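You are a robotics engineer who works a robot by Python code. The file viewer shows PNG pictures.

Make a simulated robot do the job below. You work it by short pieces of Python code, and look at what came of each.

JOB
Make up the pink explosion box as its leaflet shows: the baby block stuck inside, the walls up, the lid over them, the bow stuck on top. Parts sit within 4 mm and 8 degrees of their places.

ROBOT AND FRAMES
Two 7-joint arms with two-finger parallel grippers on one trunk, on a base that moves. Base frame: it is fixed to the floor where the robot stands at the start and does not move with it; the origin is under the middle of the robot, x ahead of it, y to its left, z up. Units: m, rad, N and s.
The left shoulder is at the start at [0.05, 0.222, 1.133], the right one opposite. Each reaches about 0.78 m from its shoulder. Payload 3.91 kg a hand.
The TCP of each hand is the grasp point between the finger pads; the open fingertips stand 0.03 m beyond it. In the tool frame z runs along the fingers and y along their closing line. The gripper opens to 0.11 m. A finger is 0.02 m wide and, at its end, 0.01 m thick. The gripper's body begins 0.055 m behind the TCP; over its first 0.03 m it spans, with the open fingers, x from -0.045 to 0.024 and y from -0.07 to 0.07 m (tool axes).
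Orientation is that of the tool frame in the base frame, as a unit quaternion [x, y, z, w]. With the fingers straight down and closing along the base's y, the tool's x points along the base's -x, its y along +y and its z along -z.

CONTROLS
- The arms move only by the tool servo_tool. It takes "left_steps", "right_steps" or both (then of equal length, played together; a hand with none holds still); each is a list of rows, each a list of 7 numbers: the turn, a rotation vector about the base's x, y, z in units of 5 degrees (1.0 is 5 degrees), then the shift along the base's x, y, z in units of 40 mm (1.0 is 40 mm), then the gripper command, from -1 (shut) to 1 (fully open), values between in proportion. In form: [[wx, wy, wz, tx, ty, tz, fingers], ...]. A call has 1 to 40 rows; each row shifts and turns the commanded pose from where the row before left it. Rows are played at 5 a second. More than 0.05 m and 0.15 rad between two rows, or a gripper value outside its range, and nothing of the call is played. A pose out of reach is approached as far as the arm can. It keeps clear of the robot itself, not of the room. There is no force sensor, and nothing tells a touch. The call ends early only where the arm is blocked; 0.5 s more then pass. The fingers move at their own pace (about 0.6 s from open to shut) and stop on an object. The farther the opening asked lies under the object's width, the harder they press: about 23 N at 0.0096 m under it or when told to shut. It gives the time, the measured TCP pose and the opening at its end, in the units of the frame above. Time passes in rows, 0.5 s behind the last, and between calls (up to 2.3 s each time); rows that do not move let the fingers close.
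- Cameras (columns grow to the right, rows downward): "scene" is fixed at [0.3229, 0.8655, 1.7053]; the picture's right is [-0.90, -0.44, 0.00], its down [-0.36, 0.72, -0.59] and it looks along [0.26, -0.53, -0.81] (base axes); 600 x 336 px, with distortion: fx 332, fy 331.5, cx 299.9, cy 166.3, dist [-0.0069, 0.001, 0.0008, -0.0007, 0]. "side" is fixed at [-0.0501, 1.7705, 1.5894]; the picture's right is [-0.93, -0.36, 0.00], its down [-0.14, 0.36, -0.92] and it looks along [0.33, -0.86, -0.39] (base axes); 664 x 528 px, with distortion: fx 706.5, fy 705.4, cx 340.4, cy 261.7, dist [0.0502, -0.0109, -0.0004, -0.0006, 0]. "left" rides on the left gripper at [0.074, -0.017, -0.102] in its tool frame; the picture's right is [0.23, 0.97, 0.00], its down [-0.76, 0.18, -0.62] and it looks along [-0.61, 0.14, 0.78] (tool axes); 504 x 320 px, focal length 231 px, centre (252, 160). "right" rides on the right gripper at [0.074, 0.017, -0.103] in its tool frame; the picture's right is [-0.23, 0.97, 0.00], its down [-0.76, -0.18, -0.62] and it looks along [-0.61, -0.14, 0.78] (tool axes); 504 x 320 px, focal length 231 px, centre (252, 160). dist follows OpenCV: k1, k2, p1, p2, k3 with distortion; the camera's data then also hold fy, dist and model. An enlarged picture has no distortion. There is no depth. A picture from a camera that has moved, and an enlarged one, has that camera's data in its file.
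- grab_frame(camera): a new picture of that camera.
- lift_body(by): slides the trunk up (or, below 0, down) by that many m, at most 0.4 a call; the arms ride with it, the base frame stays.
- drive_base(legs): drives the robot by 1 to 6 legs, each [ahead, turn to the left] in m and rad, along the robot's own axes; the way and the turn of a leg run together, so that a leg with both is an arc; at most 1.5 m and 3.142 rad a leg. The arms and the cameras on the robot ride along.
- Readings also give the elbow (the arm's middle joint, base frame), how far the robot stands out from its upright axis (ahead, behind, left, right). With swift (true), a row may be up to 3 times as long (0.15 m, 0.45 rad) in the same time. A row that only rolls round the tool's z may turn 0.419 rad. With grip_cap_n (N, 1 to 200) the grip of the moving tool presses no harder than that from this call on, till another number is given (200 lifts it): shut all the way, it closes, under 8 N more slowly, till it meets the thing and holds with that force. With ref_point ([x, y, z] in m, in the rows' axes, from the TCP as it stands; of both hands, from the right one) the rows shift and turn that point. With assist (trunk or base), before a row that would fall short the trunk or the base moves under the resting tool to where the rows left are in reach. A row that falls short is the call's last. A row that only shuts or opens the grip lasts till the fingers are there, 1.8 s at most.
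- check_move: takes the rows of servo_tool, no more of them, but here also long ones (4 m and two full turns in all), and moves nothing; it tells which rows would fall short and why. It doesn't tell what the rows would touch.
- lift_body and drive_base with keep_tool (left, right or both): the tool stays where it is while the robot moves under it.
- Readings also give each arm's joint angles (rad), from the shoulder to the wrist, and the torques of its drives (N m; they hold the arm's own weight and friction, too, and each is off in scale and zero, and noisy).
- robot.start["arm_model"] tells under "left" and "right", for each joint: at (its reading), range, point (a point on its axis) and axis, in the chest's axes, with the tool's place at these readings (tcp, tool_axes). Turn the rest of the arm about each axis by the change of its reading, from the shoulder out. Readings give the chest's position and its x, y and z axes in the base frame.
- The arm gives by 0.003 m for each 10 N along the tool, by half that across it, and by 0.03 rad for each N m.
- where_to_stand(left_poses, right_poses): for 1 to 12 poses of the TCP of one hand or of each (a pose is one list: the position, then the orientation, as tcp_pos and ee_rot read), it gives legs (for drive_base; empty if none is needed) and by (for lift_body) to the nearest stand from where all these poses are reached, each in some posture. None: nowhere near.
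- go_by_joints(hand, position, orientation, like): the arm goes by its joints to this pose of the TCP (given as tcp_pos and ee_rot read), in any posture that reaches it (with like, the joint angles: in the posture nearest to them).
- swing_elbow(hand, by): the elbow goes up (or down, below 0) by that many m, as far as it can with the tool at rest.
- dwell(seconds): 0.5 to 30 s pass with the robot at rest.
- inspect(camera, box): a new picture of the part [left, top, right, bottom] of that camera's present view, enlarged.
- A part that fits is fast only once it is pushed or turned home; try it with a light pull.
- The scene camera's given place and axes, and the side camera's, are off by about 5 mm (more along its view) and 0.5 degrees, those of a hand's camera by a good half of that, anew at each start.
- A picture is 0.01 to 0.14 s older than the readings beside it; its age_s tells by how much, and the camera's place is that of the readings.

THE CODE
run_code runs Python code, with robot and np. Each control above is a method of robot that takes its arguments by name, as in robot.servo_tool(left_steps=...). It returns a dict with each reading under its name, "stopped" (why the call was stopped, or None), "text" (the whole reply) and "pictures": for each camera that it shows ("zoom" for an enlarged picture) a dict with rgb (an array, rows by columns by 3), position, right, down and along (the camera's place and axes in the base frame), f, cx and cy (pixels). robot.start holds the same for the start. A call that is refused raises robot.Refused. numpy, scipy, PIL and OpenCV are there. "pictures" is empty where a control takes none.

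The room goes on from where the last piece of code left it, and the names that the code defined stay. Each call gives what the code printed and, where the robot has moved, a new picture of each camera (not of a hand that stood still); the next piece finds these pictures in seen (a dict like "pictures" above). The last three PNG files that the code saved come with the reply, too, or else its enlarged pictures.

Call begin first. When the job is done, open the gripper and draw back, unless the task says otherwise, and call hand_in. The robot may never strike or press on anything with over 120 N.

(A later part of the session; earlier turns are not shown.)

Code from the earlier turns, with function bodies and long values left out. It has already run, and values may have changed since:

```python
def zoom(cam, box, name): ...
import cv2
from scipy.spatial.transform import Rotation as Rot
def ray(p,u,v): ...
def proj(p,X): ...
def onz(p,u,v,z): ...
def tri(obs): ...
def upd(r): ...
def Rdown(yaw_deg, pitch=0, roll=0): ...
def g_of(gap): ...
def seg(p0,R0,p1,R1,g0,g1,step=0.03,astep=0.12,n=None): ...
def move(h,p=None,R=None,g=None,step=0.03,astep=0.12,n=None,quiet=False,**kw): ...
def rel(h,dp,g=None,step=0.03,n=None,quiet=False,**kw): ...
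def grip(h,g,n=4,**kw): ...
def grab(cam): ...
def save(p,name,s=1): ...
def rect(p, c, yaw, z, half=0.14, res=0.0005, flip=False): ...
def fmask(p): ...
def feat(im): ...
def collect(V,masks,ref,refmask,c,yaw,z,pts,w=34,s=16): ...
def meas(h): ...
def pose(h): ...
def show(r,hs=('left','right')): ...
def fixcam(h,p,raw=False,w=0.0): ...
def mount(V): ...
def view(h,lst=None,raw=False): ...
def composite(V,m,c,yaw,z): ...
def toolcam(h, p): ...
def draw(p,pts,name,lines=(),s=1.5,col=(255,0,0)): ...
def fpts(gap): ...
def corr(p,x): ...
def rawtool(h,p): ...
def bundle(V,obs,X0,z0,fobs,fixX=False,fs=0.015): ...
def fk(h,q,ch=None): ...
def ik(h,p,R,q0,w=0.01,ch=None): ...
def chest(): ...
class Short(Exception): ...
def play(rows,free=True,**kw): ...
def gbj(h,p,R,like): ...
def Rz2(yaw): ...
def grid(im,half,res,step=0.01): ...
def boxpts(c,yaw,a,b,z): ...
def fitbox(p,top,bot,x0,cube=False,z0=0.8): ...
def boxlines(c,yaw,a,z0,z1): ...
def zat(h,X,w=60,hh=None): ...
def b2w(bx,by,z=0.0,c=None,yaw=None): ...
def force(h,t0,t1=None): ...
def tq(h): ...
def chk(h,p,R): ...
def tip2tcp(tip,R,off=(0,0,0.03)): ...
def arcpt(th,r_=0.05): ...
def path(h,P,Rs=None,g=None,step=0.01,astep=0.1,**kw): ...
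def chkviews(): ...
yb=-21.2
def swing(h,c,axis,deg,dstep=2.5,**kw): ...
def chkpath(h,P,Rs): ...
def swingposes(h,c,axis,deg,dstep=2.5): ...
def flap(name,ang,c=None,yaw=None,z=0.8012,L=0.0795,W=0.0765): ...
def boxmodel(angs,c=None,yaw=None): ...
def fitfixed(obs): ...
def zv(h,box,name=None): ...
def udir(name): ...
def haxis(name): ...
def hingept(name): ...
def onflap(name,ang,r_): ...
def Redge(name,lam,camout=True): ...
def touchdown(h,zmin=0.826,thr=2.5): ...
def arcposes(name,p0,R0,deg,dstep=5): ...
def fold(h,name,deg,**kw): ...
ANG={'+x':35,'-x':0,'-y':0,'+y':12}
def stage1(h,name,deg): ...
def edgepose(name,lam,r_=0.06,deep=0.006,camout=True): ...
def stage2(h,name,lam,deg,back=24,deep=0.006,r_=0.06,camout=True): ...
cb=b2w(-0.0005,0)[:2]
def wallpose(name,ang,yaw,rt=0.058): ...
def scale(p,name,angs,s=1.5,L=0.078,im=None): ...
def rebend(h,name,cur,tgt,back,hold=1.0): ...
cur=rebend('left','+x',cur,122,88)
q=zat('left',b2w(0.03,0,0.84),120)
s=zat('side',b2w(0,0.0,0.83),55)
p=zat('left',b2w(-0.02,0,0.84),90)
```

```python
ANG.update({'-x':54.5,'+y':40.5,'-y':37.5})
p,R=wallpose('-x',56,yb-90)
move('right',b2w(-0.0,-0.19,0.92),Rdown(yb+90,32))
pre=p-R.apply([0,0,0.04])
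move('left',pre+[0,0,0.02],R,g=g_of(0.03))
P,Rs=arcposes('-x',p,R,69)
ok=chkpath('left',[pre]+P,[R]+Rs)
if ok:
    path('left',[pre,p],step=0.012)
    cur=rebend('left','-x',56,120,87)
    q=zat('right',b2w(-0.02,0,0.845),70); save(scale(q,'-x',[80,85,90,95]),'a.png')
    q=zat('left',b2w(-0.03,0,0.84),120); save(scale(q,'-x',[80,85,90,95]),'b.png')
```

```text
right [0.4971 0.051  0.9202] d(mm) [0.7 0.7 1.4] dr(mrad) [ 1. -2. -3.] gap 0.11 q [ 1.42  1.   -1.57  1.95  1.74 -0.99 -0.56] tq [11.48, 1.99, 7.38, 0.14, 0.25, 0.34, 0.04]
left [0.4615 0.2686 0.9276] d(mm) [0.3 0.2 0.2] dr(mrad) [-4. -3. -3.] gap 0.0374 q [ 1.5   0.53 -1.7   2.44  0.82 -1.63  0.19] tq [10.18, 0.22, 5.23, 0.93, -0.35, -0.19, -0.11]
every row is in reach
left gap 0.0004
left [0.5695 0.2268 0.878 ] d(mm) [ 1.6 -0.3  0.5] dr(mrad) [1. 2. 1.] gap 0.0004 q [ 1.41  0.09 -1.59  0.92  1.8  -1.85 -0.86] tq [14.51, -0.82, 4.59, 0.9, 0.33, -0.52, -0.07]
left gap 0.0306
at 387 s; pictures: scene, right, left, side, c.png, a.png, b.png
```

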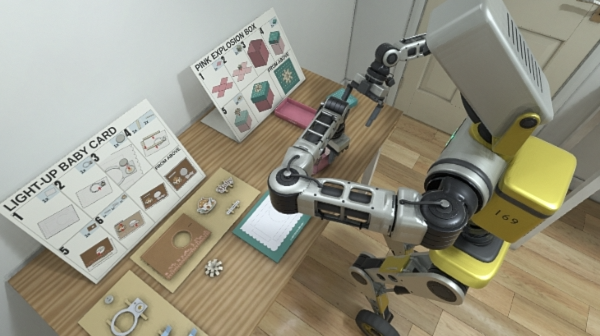

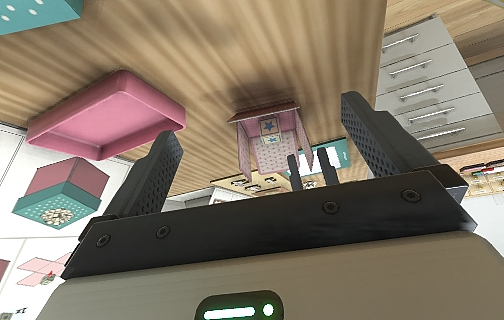

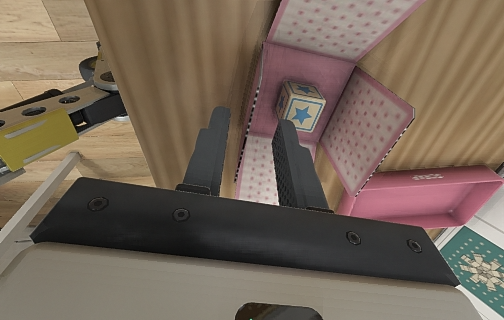

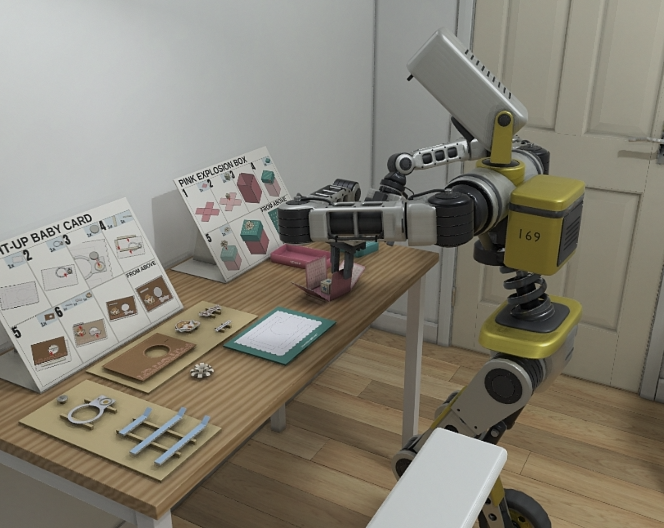

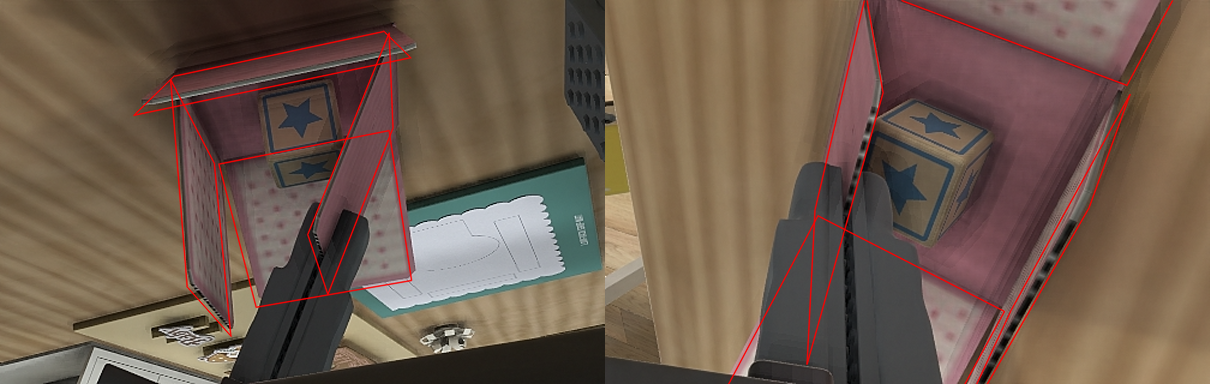

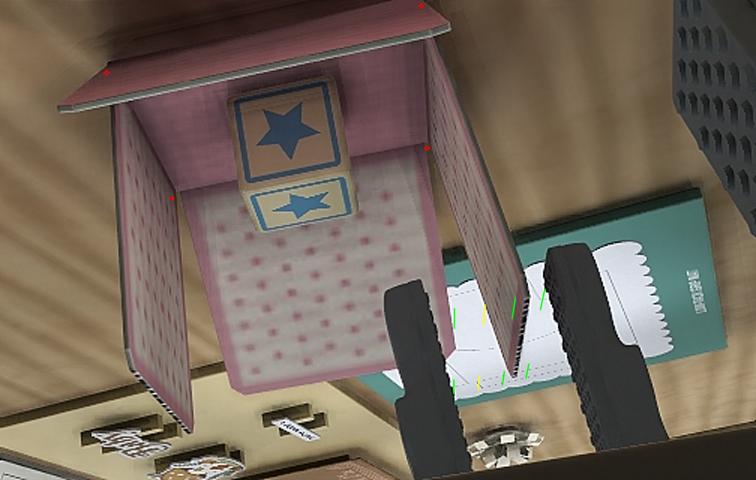

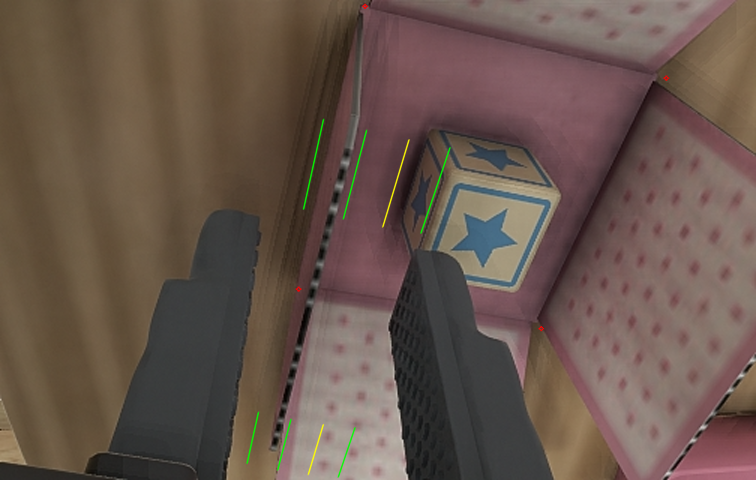

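```python
cb=b2w(-0.0006,0.0)[:2]
p,R=wallpose('-x',85,yb-90); move('left',p,R,step=0.01)
cur=rebend('left','-x',85,125,89)
q=zat('right',b2w(-0.0,0,0.845),70); im=scale(q,'-x',[80,85,90,95]); save(scale(q,'+x',[80,85,90,95],im=im),'a.png')
q=zat('left',b2w(-0.02,0,0.84),130); im=scale(q,'-x',[80,85,90,95]); save(scale(q,'+x',[80,85,90,95],im=im),'b.png')
```

```text
left [0.5206 0.2458 0.8894] d(mm) [1.2 1.  1.8] dr(mrad) [1. 2. 1.] gap 0.0306 q [ 1.48  0.46 -1.63  1.87  1.38 -1.47 -0.3 ] tq [13.06, 0.31, 6.11, 1.14, 0.0, -0.07, -0.01]
left gap 0.0005
left [0.575  0.2247 0.8739] d(mm) [ 0.7 -1.   0.7] dr(mrad) [-4.  2. -6.] gap 0.0005 q [ 1.39 -0.02 -1.61  0.69  1.81 -1.93 -0.98] tq [14.58, -0.43, 3.21, 1.03, 0.09, -0.35, -0.05]
left gap 0.0302
at 399 s; pictures: scene, side, c.png, a.png, b.png
```

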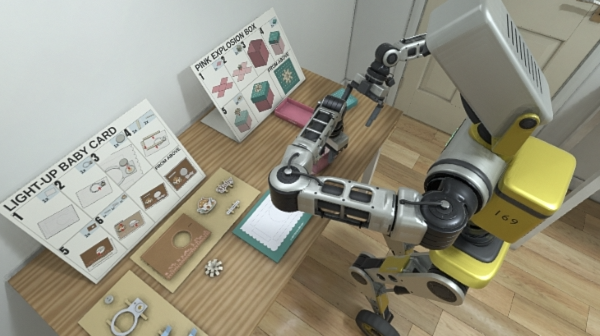

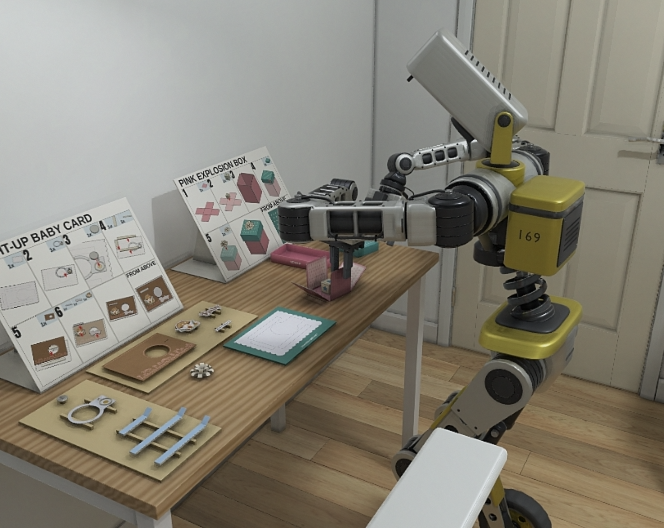

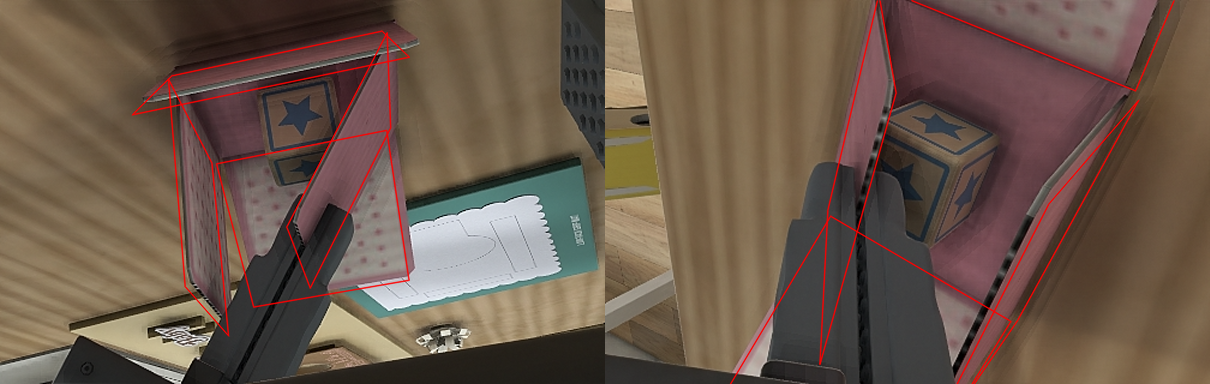

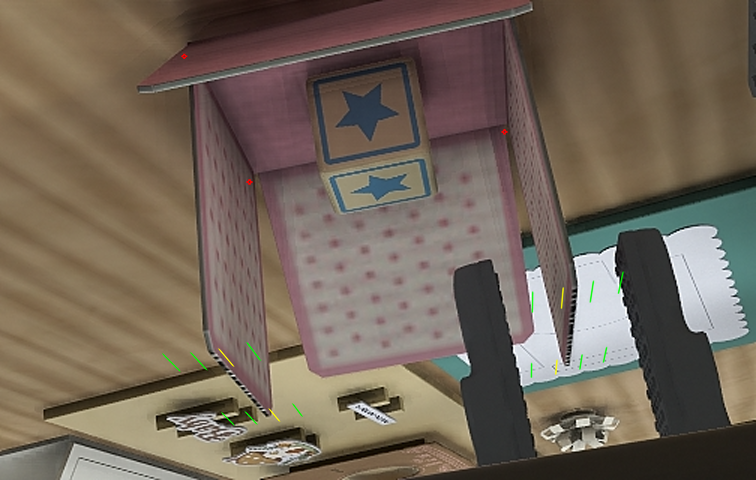

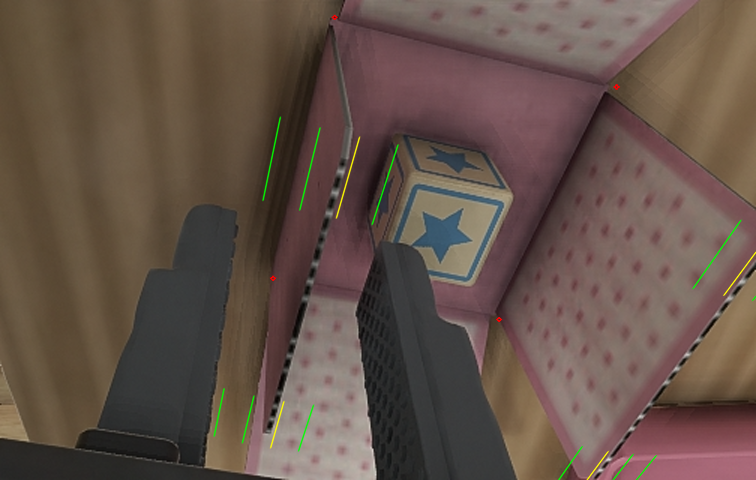

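```python
cb=b2w(-0.001,0.0003)[:2]; ANG['-x']=89
rel('left',[0,0,0.06],step=0.015)
move('right',b2w(-0.13,-0.17,0.97),Rdown(yb+55,20))
p,R=wallpose('+y',42,yb)
pre=p-R.apply([0,0,0.04])
move('left',b2w(0,0.08,0.96),Rot.from_rotvec(haxis('+y')*np.radians(-20))*Rdown(yb-20),g=g_of(0.03))
P,Rs=arcposes('+y',p,R,85)
ok=chkpath('left',[pre]+P,[R]+Rs)
if ok:
    move('left',pre,R); move('left',p,R,step=0.012)
    q=zat('left',b2w(0,0.04,0.83),130); draw(q,[],'a.png',boxmodel(ANG))
    grip('left',-1,n=6,free=False,grip_cap_n=14)
    r=fold('left','+y',85-42); cur=85; show(r,('left',))
    top=dict(ANG); top['+y']=cur
    q=zat('left',b2w(0,0.02,0.83),130); draw(q,[],'b.png',boxmodel(top))
    s=zat('side',b2w(0,0.0,0.83),55); draw(s,[],'c.png',boxmodel(top))
```

```text
left [0.5266 0.2436 0.95  ] d(mm) [1.5 0.6 1.7] dr(mrad) [-6. -2. -0.] gap 0.0302 q [ 1.59  0.44 -1.57  1.8   1.57 -1.57 -0.36] tq [13.46, -0.34, 6.58, 0.06, 0.21, -0.16, -0.09]
!! off right [ 0.0067 -0.0036 -0.0001] [ 0.0048 -0.0035  0.0212] None | t: 402.1
left_tcp_pos: [0.528, 0.244, 0.9516]
left_ee_rot: [0.825, 0.565, 0.004, 0.01]
left_finger_gap: 0.0302
left_joint angles: [1.593, 0.442, -1.571, 1.799, 1.573, -1.566, -0.363]
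left_joint torques: [13.17, 0.08, 6.42, 0.51, 0.1, -0.05, -0.05]
left_elbow: [0.5073, 0.5333, 1.14]
right_tcp_pos: [0
Traceback (most recent call last):
  File "code58", line 4, in <module>
    move('right',b2w(-0.13,-0.17,0.97),Rdown(yb+55,20))
    ~~~~^^^^^^^^^^^^^^^^^^^^^^^^^^^^^^^^^^^^^^^^^^^^^^^
  File "code8", line 38, in move
    r=play({h:seg(p0,R0,p,R,g,g,step,astep,n)},**kw)
  File "code21", line 7, in play
    if any(EST[h] is not before[h] for h in rows): raise Short('fell short or stopped')
                                                   ^^^^^^^^^^^^^^^^^^^^^^^^^^^^^^^^^^^^
Short: fell short or stopped
at 402 s; pictures: scene, right, left, side
```

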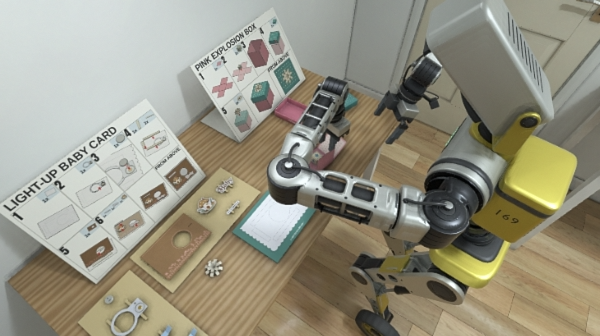

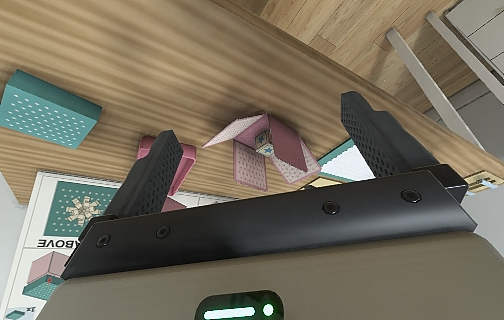

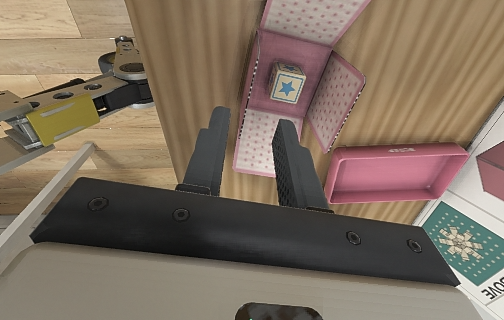

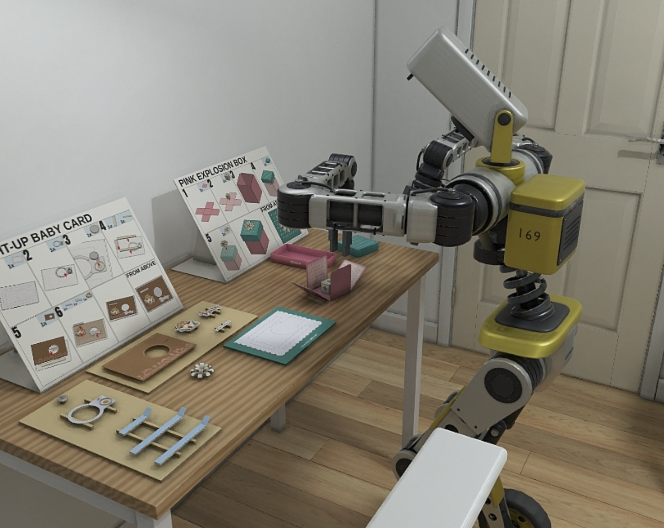

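```python
move('right',[0.44,0.02,0.98],Rdown(40,15),quiet=True)
move('right',[0.45,-0.07,0.98],Rdown(55,25))
p,R=wallpose('+y',42,yb)
pre=p-R.apply([0,0,0.04])
move('left',b2w(0,0.08,0.96),Rot.from_rotvec(haxis('+y')*np.radians(-20))*Rdown(yb-20),g=g_of(0.03))
P,Rs=arcposes('+y',p,R,85)
ok=chkpath('left',[pre]+P,[R]+Rs)
if ok:
    move('left',pre,R); move('left',p,R,step=0.012)
    q=zat('left',b2w(0,0.04,0.83),130); draw(q,[],'a.png',boxmodel(ANG))
    grip('left',-1,n=6,free=False,grip_cap_n=14)
    r=fold('left','+y',85-42); cur=85; show(r,('left',))
    top=dict(ANG); top['+y']=cur
    q=zat('left',b2w(0,0.02,0.83),130); draw(q,[],'b.png',boxmodel(top))
    s=zat('side',b2w(0,0.0,0.83),55); draw(s,[],'c.png',boxmodel(top))
```

```text
right [ 0.4501 -0.0704  0.98  ] d(mm) [ 0.2 -0.8  0. ] dr(mrad) [ 0.  3. -1.] gap 0.11 q [ 1.64  1.35 -1.58  2.02  1.83 -1.23 -0.54] tq [9.21, -0.7, 6.83, -0.58, 0.07, 0.28, 0.11]
left [0.5933 0.3035 0.96  ] d(mm) [ 0.5 -0.3 -0.2] dr(mrad) [ 2. -2. -0.] gap 0.0302 q [ 1.49  0.73 -1.46  1.66  1.76 -1.39  0.41] tq [13.11, 0.18, 6.73, 1.04, 0.39, 0.18, -0.07]
every row is in reach
left [0.6133 0.3552 0.8872] d(mm) [-0.  -0.3  0.2] dr(mrad) [-0.  1.  2.] gap 0.0302 q [ 1.13  0.9  -1.31  1.43  2.15 -1.22  0.15] tq [12.91, 2.53, 6.16, 2.11, 0.76, 0.09, 0.01]
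left [0.6027 0.3272 0.8604] d(mm) [ 1.3 -1.8  0.2] dr(mrad) [ 1. -2. -1.] gap 0.0302 q [ 1.09  0.83 -1.33  1.44  2.1  -1.14  0.18] tq [12.49, 2.14, 6.35, 2.45, 0.78, 0.15, 0.02]
left gap 0.0008
left [0.5819 0.2734 0.8893] d(mm) [-1.1  0.2  0.6] dr(mrad) [ 9. -2.  4.] gap 0.0008 q [ 1.52  0.53 -1.69  1.63  1.56 -1.36  0.96] tq [13.6, 0.37, 6.05, 0.6, 0.16, -0.13, 0.02]
at 417 s; pictures: scene, right, left, side, a.png, b.png, c.png
```

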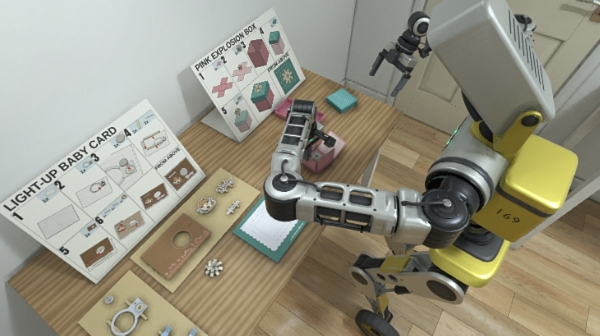

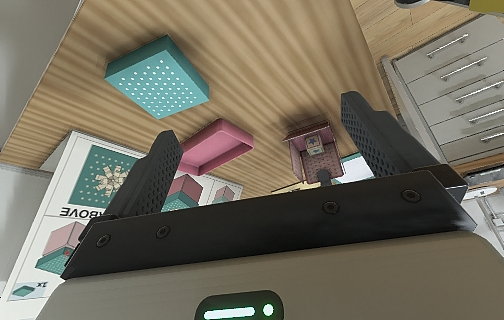

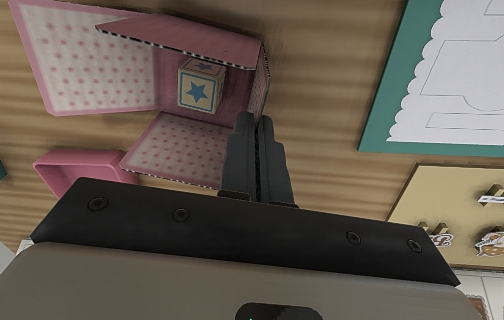

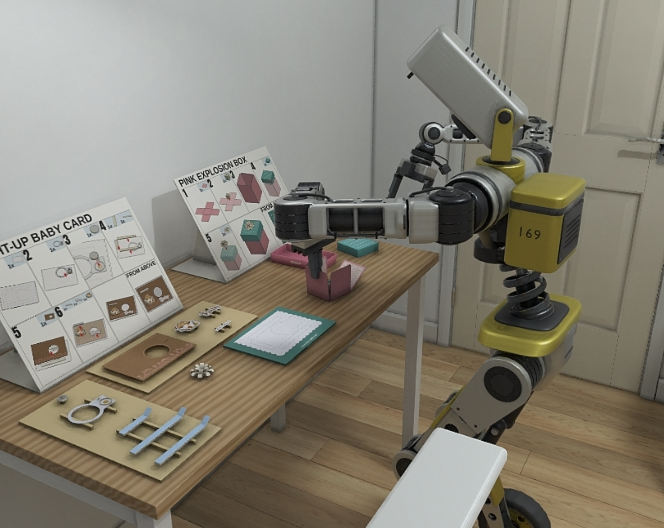

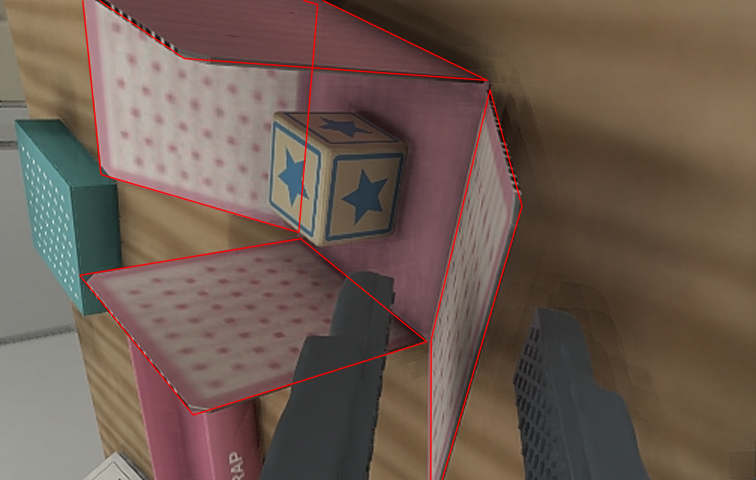

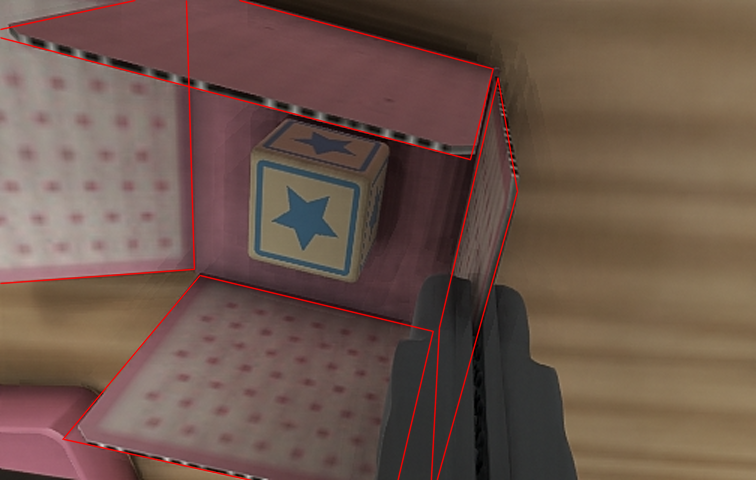

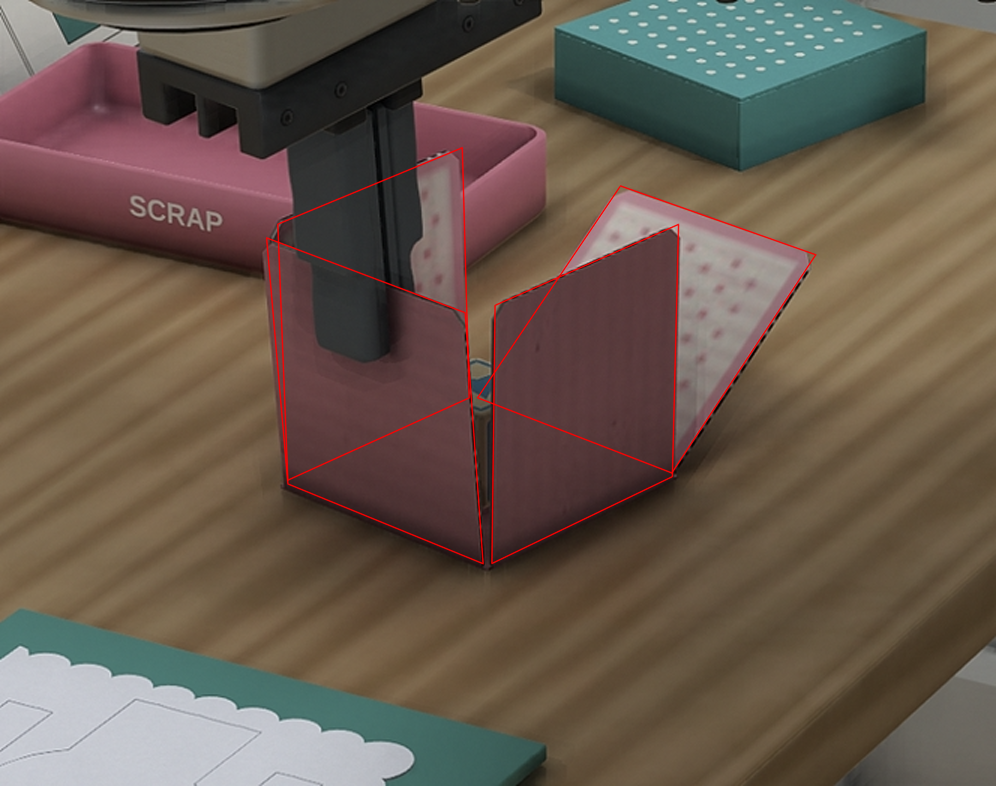

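```python
r=fold('left','+y',100-cur); cur=100; show(r,('left',))
cur=rebend('left','+y',cur,124.5,90)
q=zat('left',b2w(0,0.02,0.84),130); im=scale(q,'+y',[80,85,90,95]); scale(q,'-x',[85,90,95],im=im); save(scale(q,'+x',[85,90,95],im=im),'b.png')
s=zat('side',b2w(0,0.0,0.84),40); save(scale(s,'+y',[80,85,90,95]),'a.png')
```

```text
left [0.5735 0.2519 0.8883] d(mm) [ 1.  -0.7  0.5] dr(mrad) [ 4. -3. -1.] gap 0.0008 q [ 1.57  0.32 -1.77  1.56  1.49 -1.53  1.09] tq [13.58, -0.7, 6.44, 0.19, 0.12, -0.15, -0.09]
left gap 0.0008
left [0.561  0.2197 0.8742] d(mm) [-0.6 -0.5  1.3] dr(mrad) [ 0. -2.  3.] gap 0.0008 q [ 1.55 -0.05 -1.92  1.28  1.43 -1.8   1.18] tq [14.11, 0.48, 5.12, -0.06, -0.12, -0.62, -0.05]
left gap 0.0305
at 428 s; pictures: scene, left, side, c.png, b.png, a.png
```

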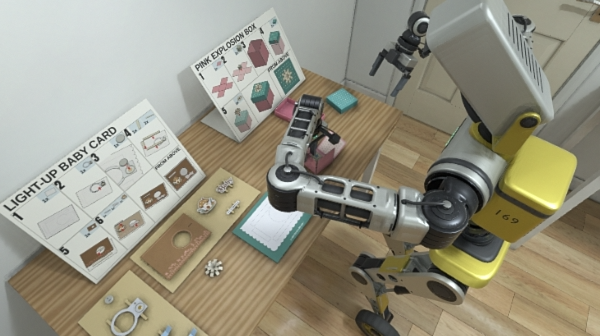

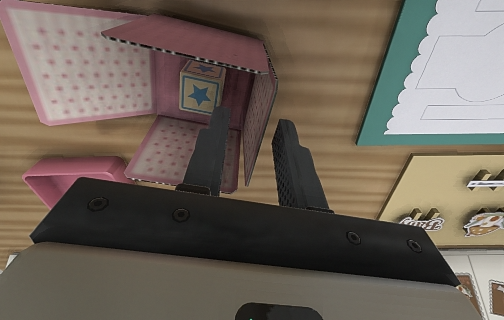

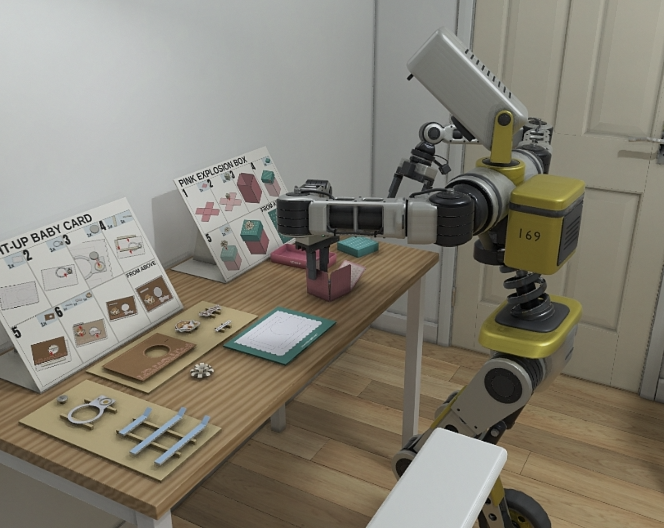

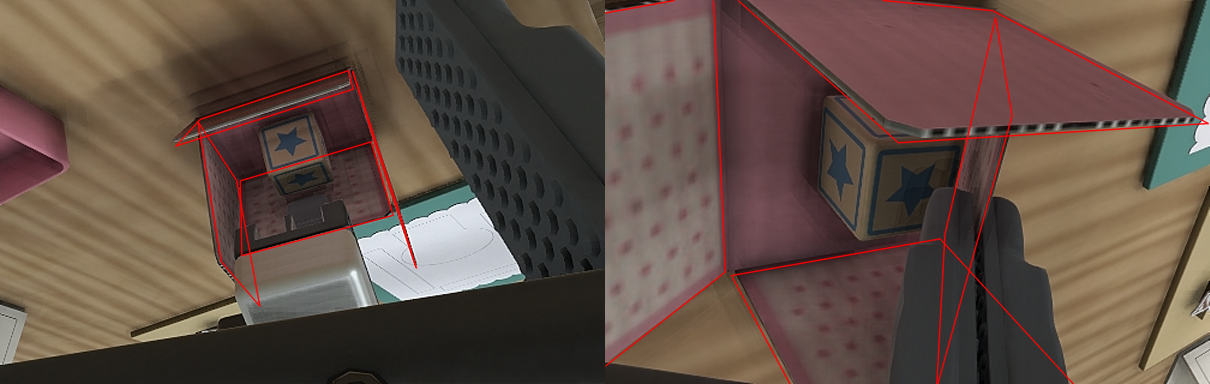

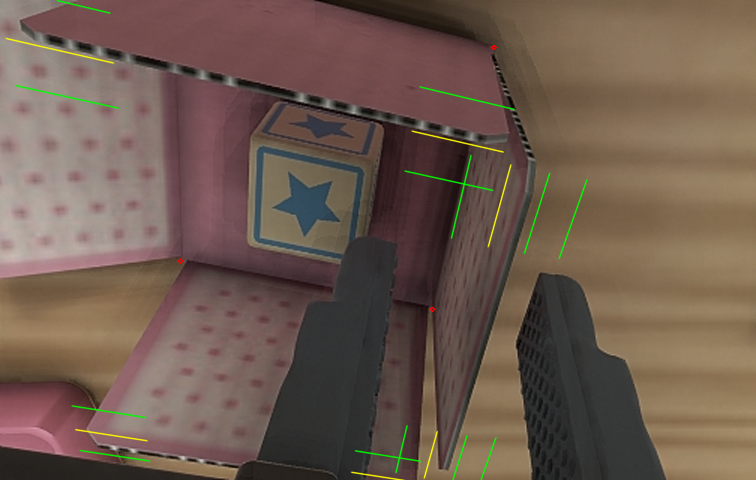

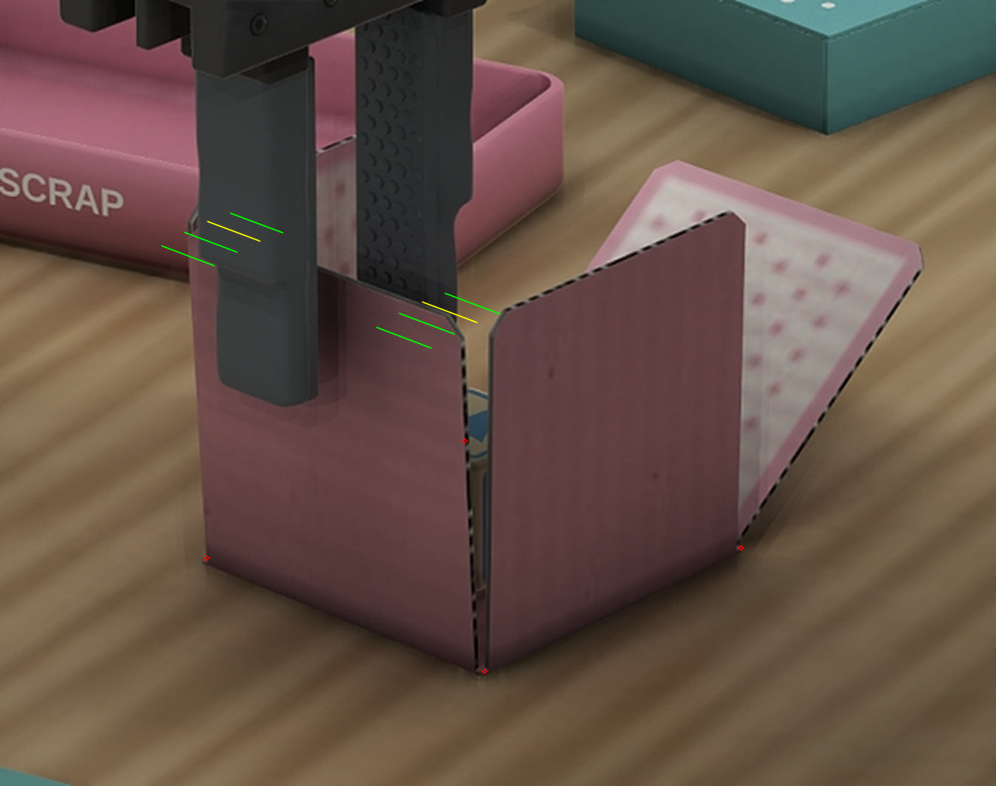

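```python
p,R=wallpose('+y',88,yb); move('left',p,R,step=0.01)
cur=rebend('left','+y',88,126.5,90,hold=15)
q=zat('left',b2w(0,0.02,0.84),130); im=scale(q,'+y',[80,85,90,95]); scale(q,'-x',[85,90,95],im=im); save(scale(q,'+x',[85,90,95],im=im),'b.png')
s=zat('side',b2w(0,0.0,0.84),40); save(scale(s,'+y',[80,85,90,95]),'a.png')
```

```text
left [0.58   0.2694 0.8895] d(mm) [0.1 0.  0.3] dr(mrad) [ 6.  2. -2.] gap 0.0305 q [ 1.53  0.49 -1.69  1.63  1.55 -1.41  0.99] tq [13.47, -0.44, 6.51, 0.41, 0.24, 0.06, -0.08]
left gap 0.0008
left [0.56   0.2176 0.8725] d(mm) [ 0.3 -0.1  1.5] dr(mrad) [ 4. -1.  3.] gap 0.0008 q [ 1.55 -0.08 -1.94  1.25  1.43 -1.81  1.18] tq [14.01, -0.44, 4.75, 0.05, -0.18, -0.77, -0.02]
left gap 0.0304
at 454 s; pictures: scene, side, c.png, b.png, a.png
```

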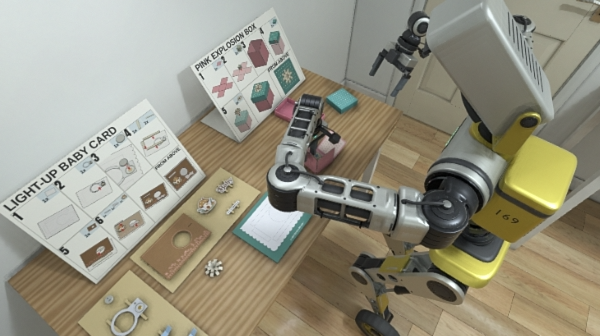

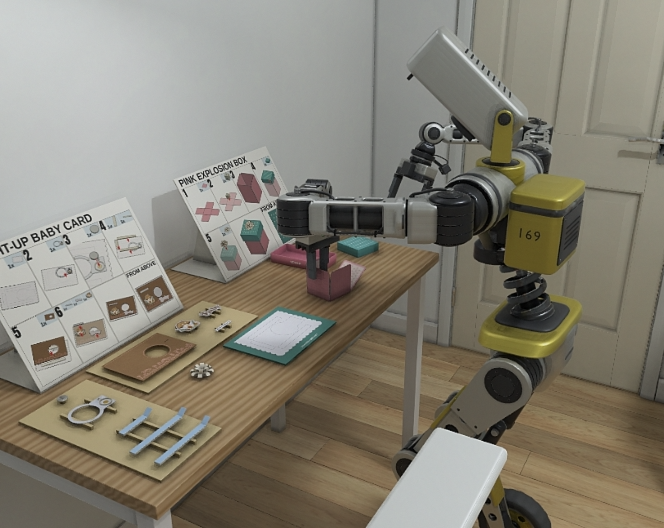

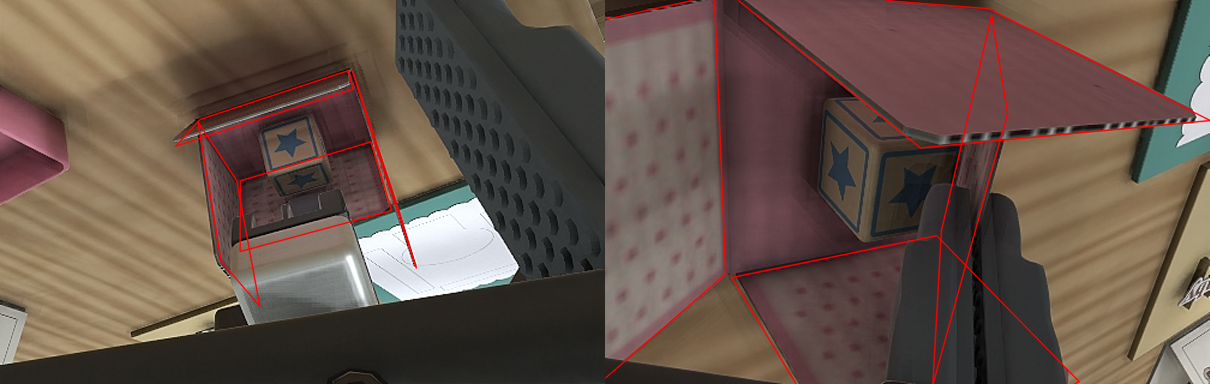

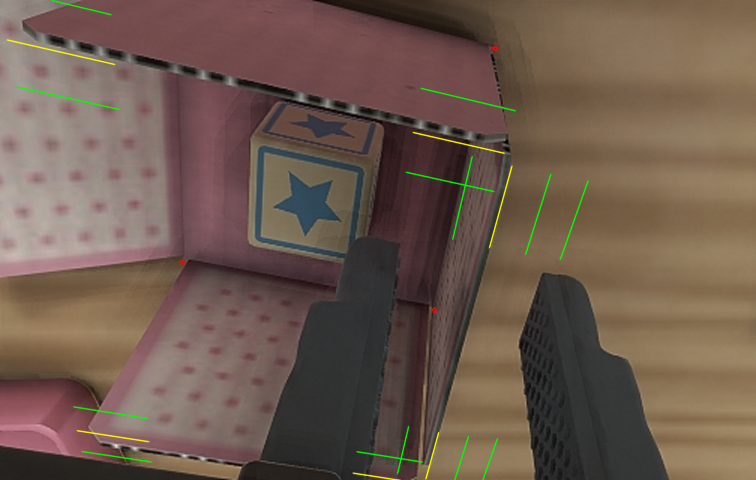

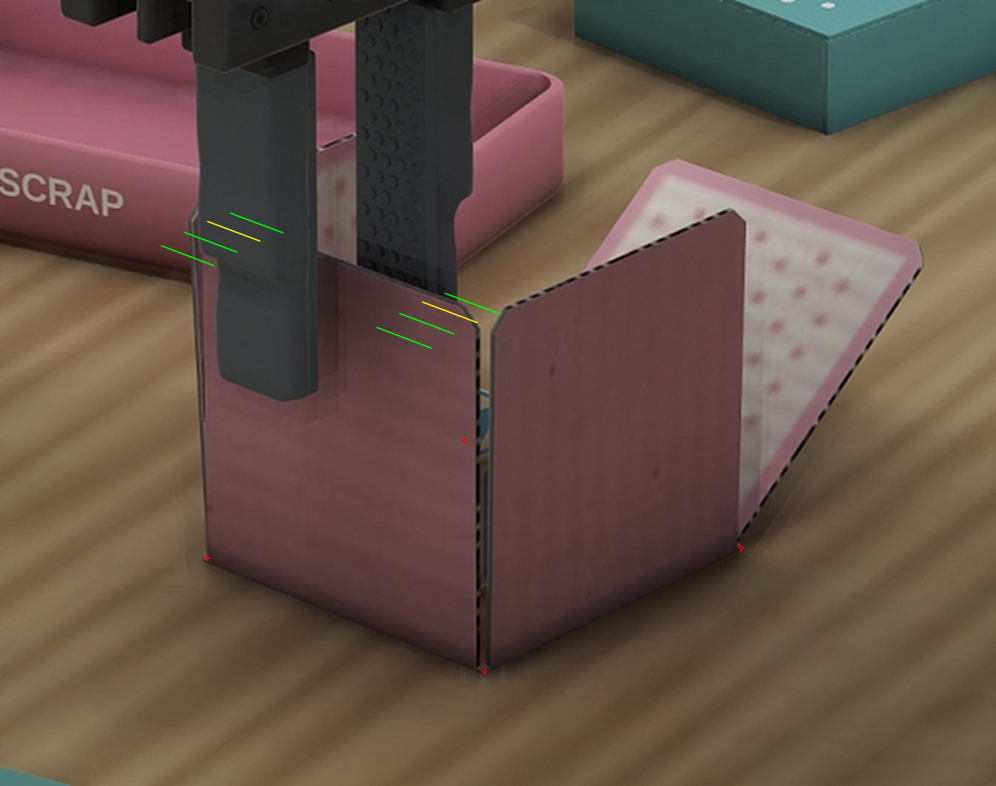

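```python
ANG['+y']=90.3
rel('left',[0,0,0.06],step=0.015)
move('left',b2w(-0.05,0.26,0.99),Rdown(yb-70,20),g=1)
move('right',[0.50,0.03,0.98],Rdown(10,10),g=g_of(0.03))
def wallpose(name,ang,yaw,rt=0.058,pitch=0):
    R=Rot.from_rotvec(haxis(name)*np.radians(ang-90))*Rdown(yaw,pitch)
    return onflap(name,ang,rt)+0.0003*udir(name)-R.apply([0,0,0.03]),R
for pit in (0,12):
    p,R=wallpose('-y',39,yb,pitch=pit)
    pre=p-R.apply([0,0,0.04])
    P,Rs=arcposes('-y',p,R,88)
    ok=chkpath('right',[pre]+P,[R]+Rs)
```

```text
left [0.579  0.2664 0.9495] d(mm) [ 0.2 -0.7 -0.2] dr(mrad) [ 3. -3.  2.] gap 0.0304 q [ 1.61  0.48 -1.63  1.64  1.6  -1.53  1.01] tq [14.18, -0.22, 6.65, -0.08, 0.26, -0.2, -0.1]
left [0.6118 0.4894 0.9903] d(mm) [ 0.3 -0.   1.8] dr(mrad) [-3. -6. -1.] gap 0.1098 q [ 1.56  1.23 -1.43  1.74  1.85 -1.46 -0.87] tq [9.93, 0.36, 6.75, 0.51, 0.28, 0.25, -0.07]
right [0.5    0.0307 0.98  ] d(mm) [0.1 2.1 0. ] dr(mrad) [-7.  1. -5.] gap 0.03 q [ 1.72  0.82 -1.63  1.98  1.56 -1.46  0.77] tq [12.72, -0.51, 7.18, -0.91, -0.1, 0.0, 0.06]
right hand would fall short: row 27 (row 27: joint 2 at its end (1 is at the shoulder); short by 0.008 m and 0.087 rad; no clear posture reaches the last pose from here; it does with the base 0.1 m ahead and 0.0 to the left; it does with the tool turned by [0.122, -0.209, 0.105] rad about the base axes; with assist the robot looks for a place from which the rows are in reach)
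every row is in reach
at 460 s; pictures: scene, right, left, side
```

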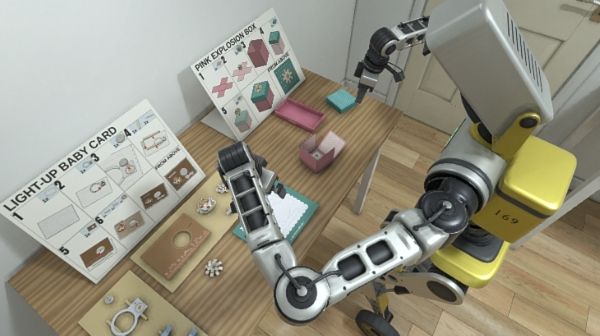

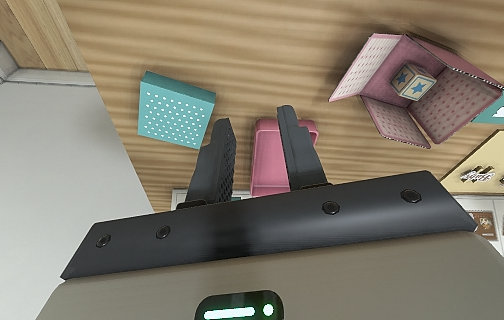

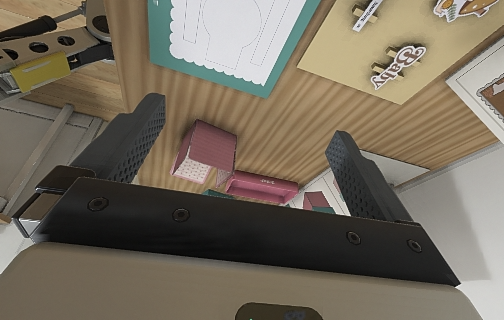

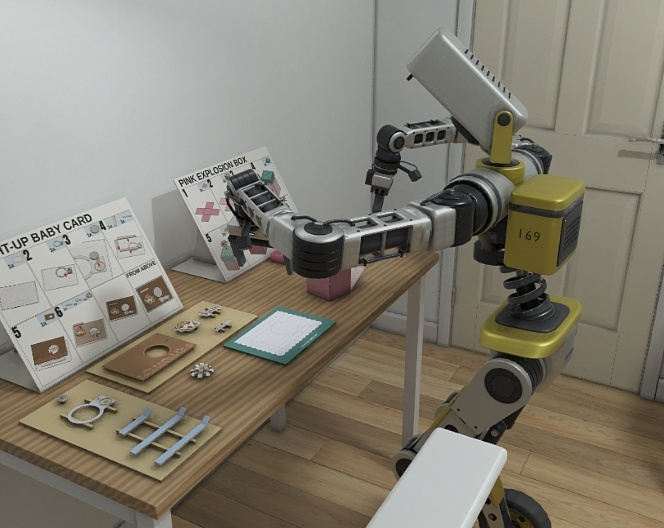

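```python
p,R=wallpose('-y',39,yb,pitch=0)
pre=p-R.apply([0,0,0.04])
move('right',pre+[0,0,0.03],R); move('right',pre,R); move('right',p,R,step=0.012)
q=zat('right',b2w(0,-0.04,0.83),130); draw(q,[],'a.png',boxmodel(ANG))
grip('right',-1,n=6,free=False,grip_cap_n=14)
r=fold('right','-y',108-39); show(r,('right',))
top=dict(ANG); top['-y']=108
q=zat('right',b2w(0,-0.02,0.83),130); draw(q,[],'c.png',boxmodel(top))
fold('right','-y',76-108)
grip('right',g_of(0.03),n=5,free=False)
q=zat('right',b2w(0,-0.02,0.84),130); save(scale(q,'-y',[65,70,75,80,85,90]),'b.png')
```

```text
right [0.514  0.0984 0.9119] d(mm) [ 0.6 -1.  -0.7] dr(mrad) [-0. -1. -1.] gap 0.03 q [ 1.25  0.98 -1.52  1.91  1.93 -0.69  0.78] tq [11.69, 2.47, 7.19, 0.64, 0.27, 0.45, 0.1]
right [0.5137 0.0985 0.8818] d(mm) [-0.6 -0.3 -1. ] dr(mrad) [-3. -2.  3.] gap 0.03 q [ 1.18  0.95 -1.53  1.86  1.91 -0.65  0.71] tq [11.25, 3.3, 7.29, 0.94, 0.33, 0.48, 0.08]
right [0.5252 0.1274 0.8568] d(mm) [ 0.6 -1.  -0.8] dr(mrad) [-1. -0.  2.] gap 0.03 q [ 1.16  0.84 -1.56  1.8   1.84 -0.59  0.77] tq [11.76, 2.1, 6.63, 1.24, 0.25, 0.5, 0.13]
right gap 0.0009
right [0.5598 0.2167 0.8855] d(mm) [-0.9  0.6  0.6] dr(mrad) [2. 1. 5.] gap 0.0009 q [ 1.59 -0.13 -1.88  1.11  1.67 -1.61  1.37] tq [15.39, 1.1, 5.63, -1.79, 0.05, -0.44, 0.09]
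right gap 0.0298
at 476 s; pictures: scene, right, side, a.png, c.png, b.png
```

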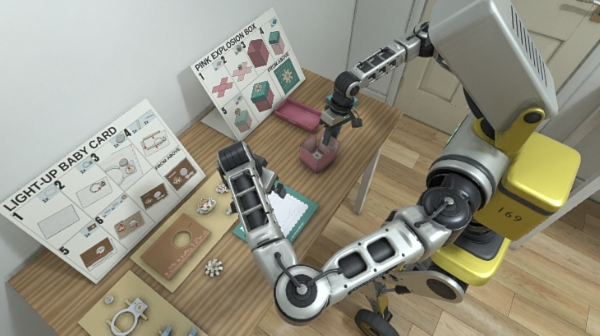

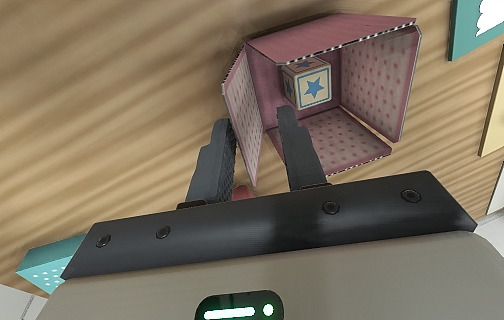

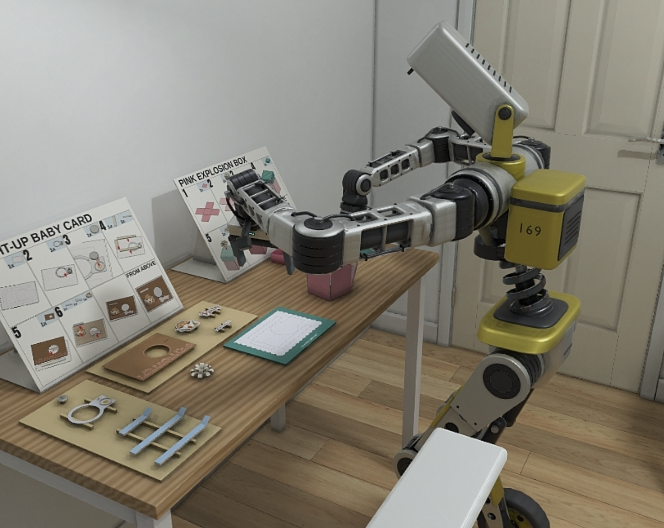

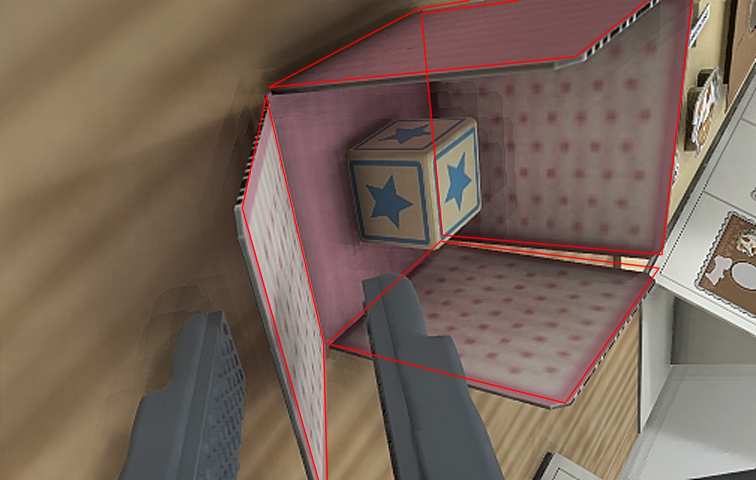

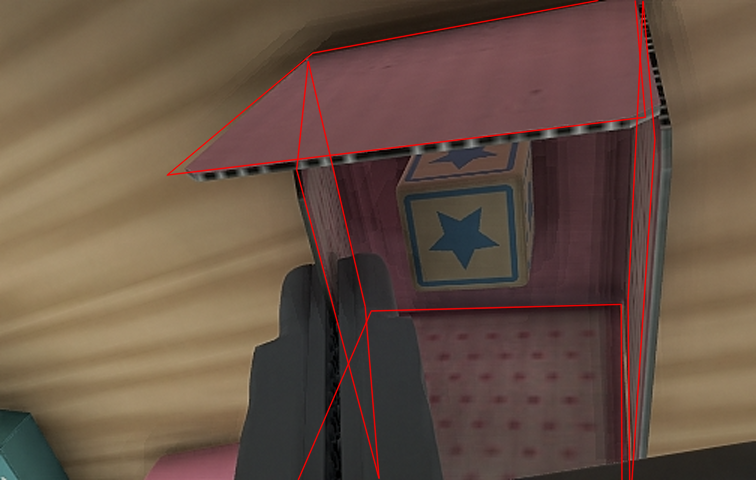

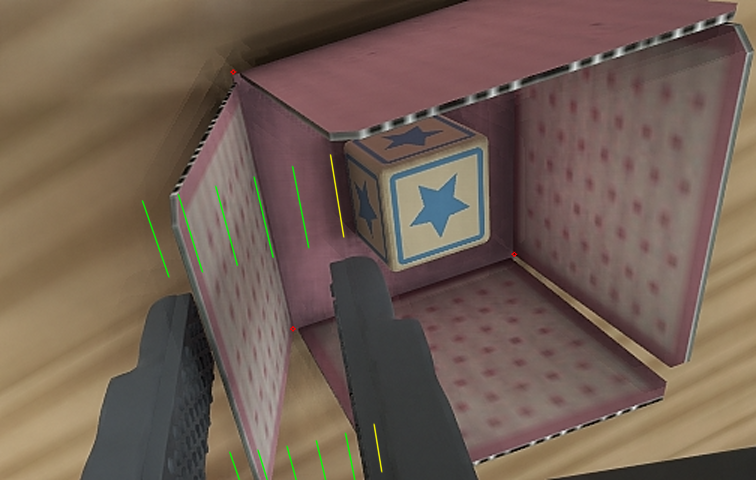

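```python
ANG['-y']=69
p,R=pose('right'); move('right',p-R.apply([0,0,0.05]),R,step=0.015)
move('right',[0.46,-0.06,0.99],Rdown(45,15),g=1)
p,R=wallpose('-y',71,yb)
pre=p-R.apply([0,0,0.04])
move('left',b2w(0,0.0,0.98),Rdown(yb),g=g_of(0.03))
P,Rs=arcposes('-y',p,R,57)
ok=chkpath('left',[pre]+P,[R]+Rs)
if ok:
    move('left',pre,R); move('left',p,R,step=0.012)
    cur=rebend('left','-y',71,127.5,89,hold=30)
    q=zat('left',b2w(0,-0.02,0.84),130); im=scale(q,'-y',[80,85,90,95]); scale(q,'+y',[85,90,95],im=im); scale(q,'-x',[85,90,95],im=im); save(scale(q,'+x',[85,90,95],im=im),'b.png')
```

```text
right [0.5375 0.16   0.9357] d(mm) [-2.1 -0.8  0.7] dr(mrad) [-5.  1.  3.] gap 0.0298 q [ 1.62  0.47 -1.68  1.74  1.63 -1.24  1.4 ] tq [14.35, 1.13, 7.49, -1.02, 0.11, 0.09, 0.0]
right [ 0.4599 -0.0603  0.99  ] d(mm) [-0.4 -2.4 -0.4] dr(mrad) [ 1. -3.  3.] gap 0.1101 q [ 1.68  1.22 -1.58  2.02  1.7  -1.39 -0.21] tq [9.91, -1.23, 7.15, -1.27, 0.04, 0.1, 0.09]
left [0.5645 0.2288 0.98  ] d(mm) [ 0.9 -0.8 -0.3] dr(mrad) [ 5. -3.  2.] gap 0.0316 q [ 1.65  0.36 -1.57  1.58  1.64 -1.6   1.07] tq [14.1, 0.38, 6.7, 0.02, 0.25, -0.12, -0.01]
every row is in reach
left [0.5348 0.1521 0.9224] d(mm) [ 0.3 -2.8 -0.6] dr(mrad) [ 3. -0.  2.] gap 0.0306 q [ 1.61 -0.09 -1.73  1.25  1.53 -1.74  1.19] tq [13.69, 0.49, 5.76, 0.26, 0.04, -0.31, -0.05]
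left [0.5397 0.1647 0.8848] d(mm) [1.8 0.4 0.7] dr(mrad) [2. 0. 1.] gap 0.0306 q [ 1.55 -0.06 -1.79  1.27  1.49 -1.66  1.19] tq [14.5, 0.08, 5.69, 0.36, 0.04, -0.37, -0.09]
left gap 0.0008
left [0.5695 0.2415 0.8715] d(mm) [ 1.  -0.7  1.6] dr(mrad) [ 6. -4. -1.] gap 0.0008 q [ 1.21  0.66 -1.42  1.6   1.8  -1.08  0.62] tq [13.49, 0.95, 6.31, 2.33, 0.52, 0.32, 0.01]
left gap 0.0306
at 528 s; pictures: scene, right, left, side, c.png, b.png
```

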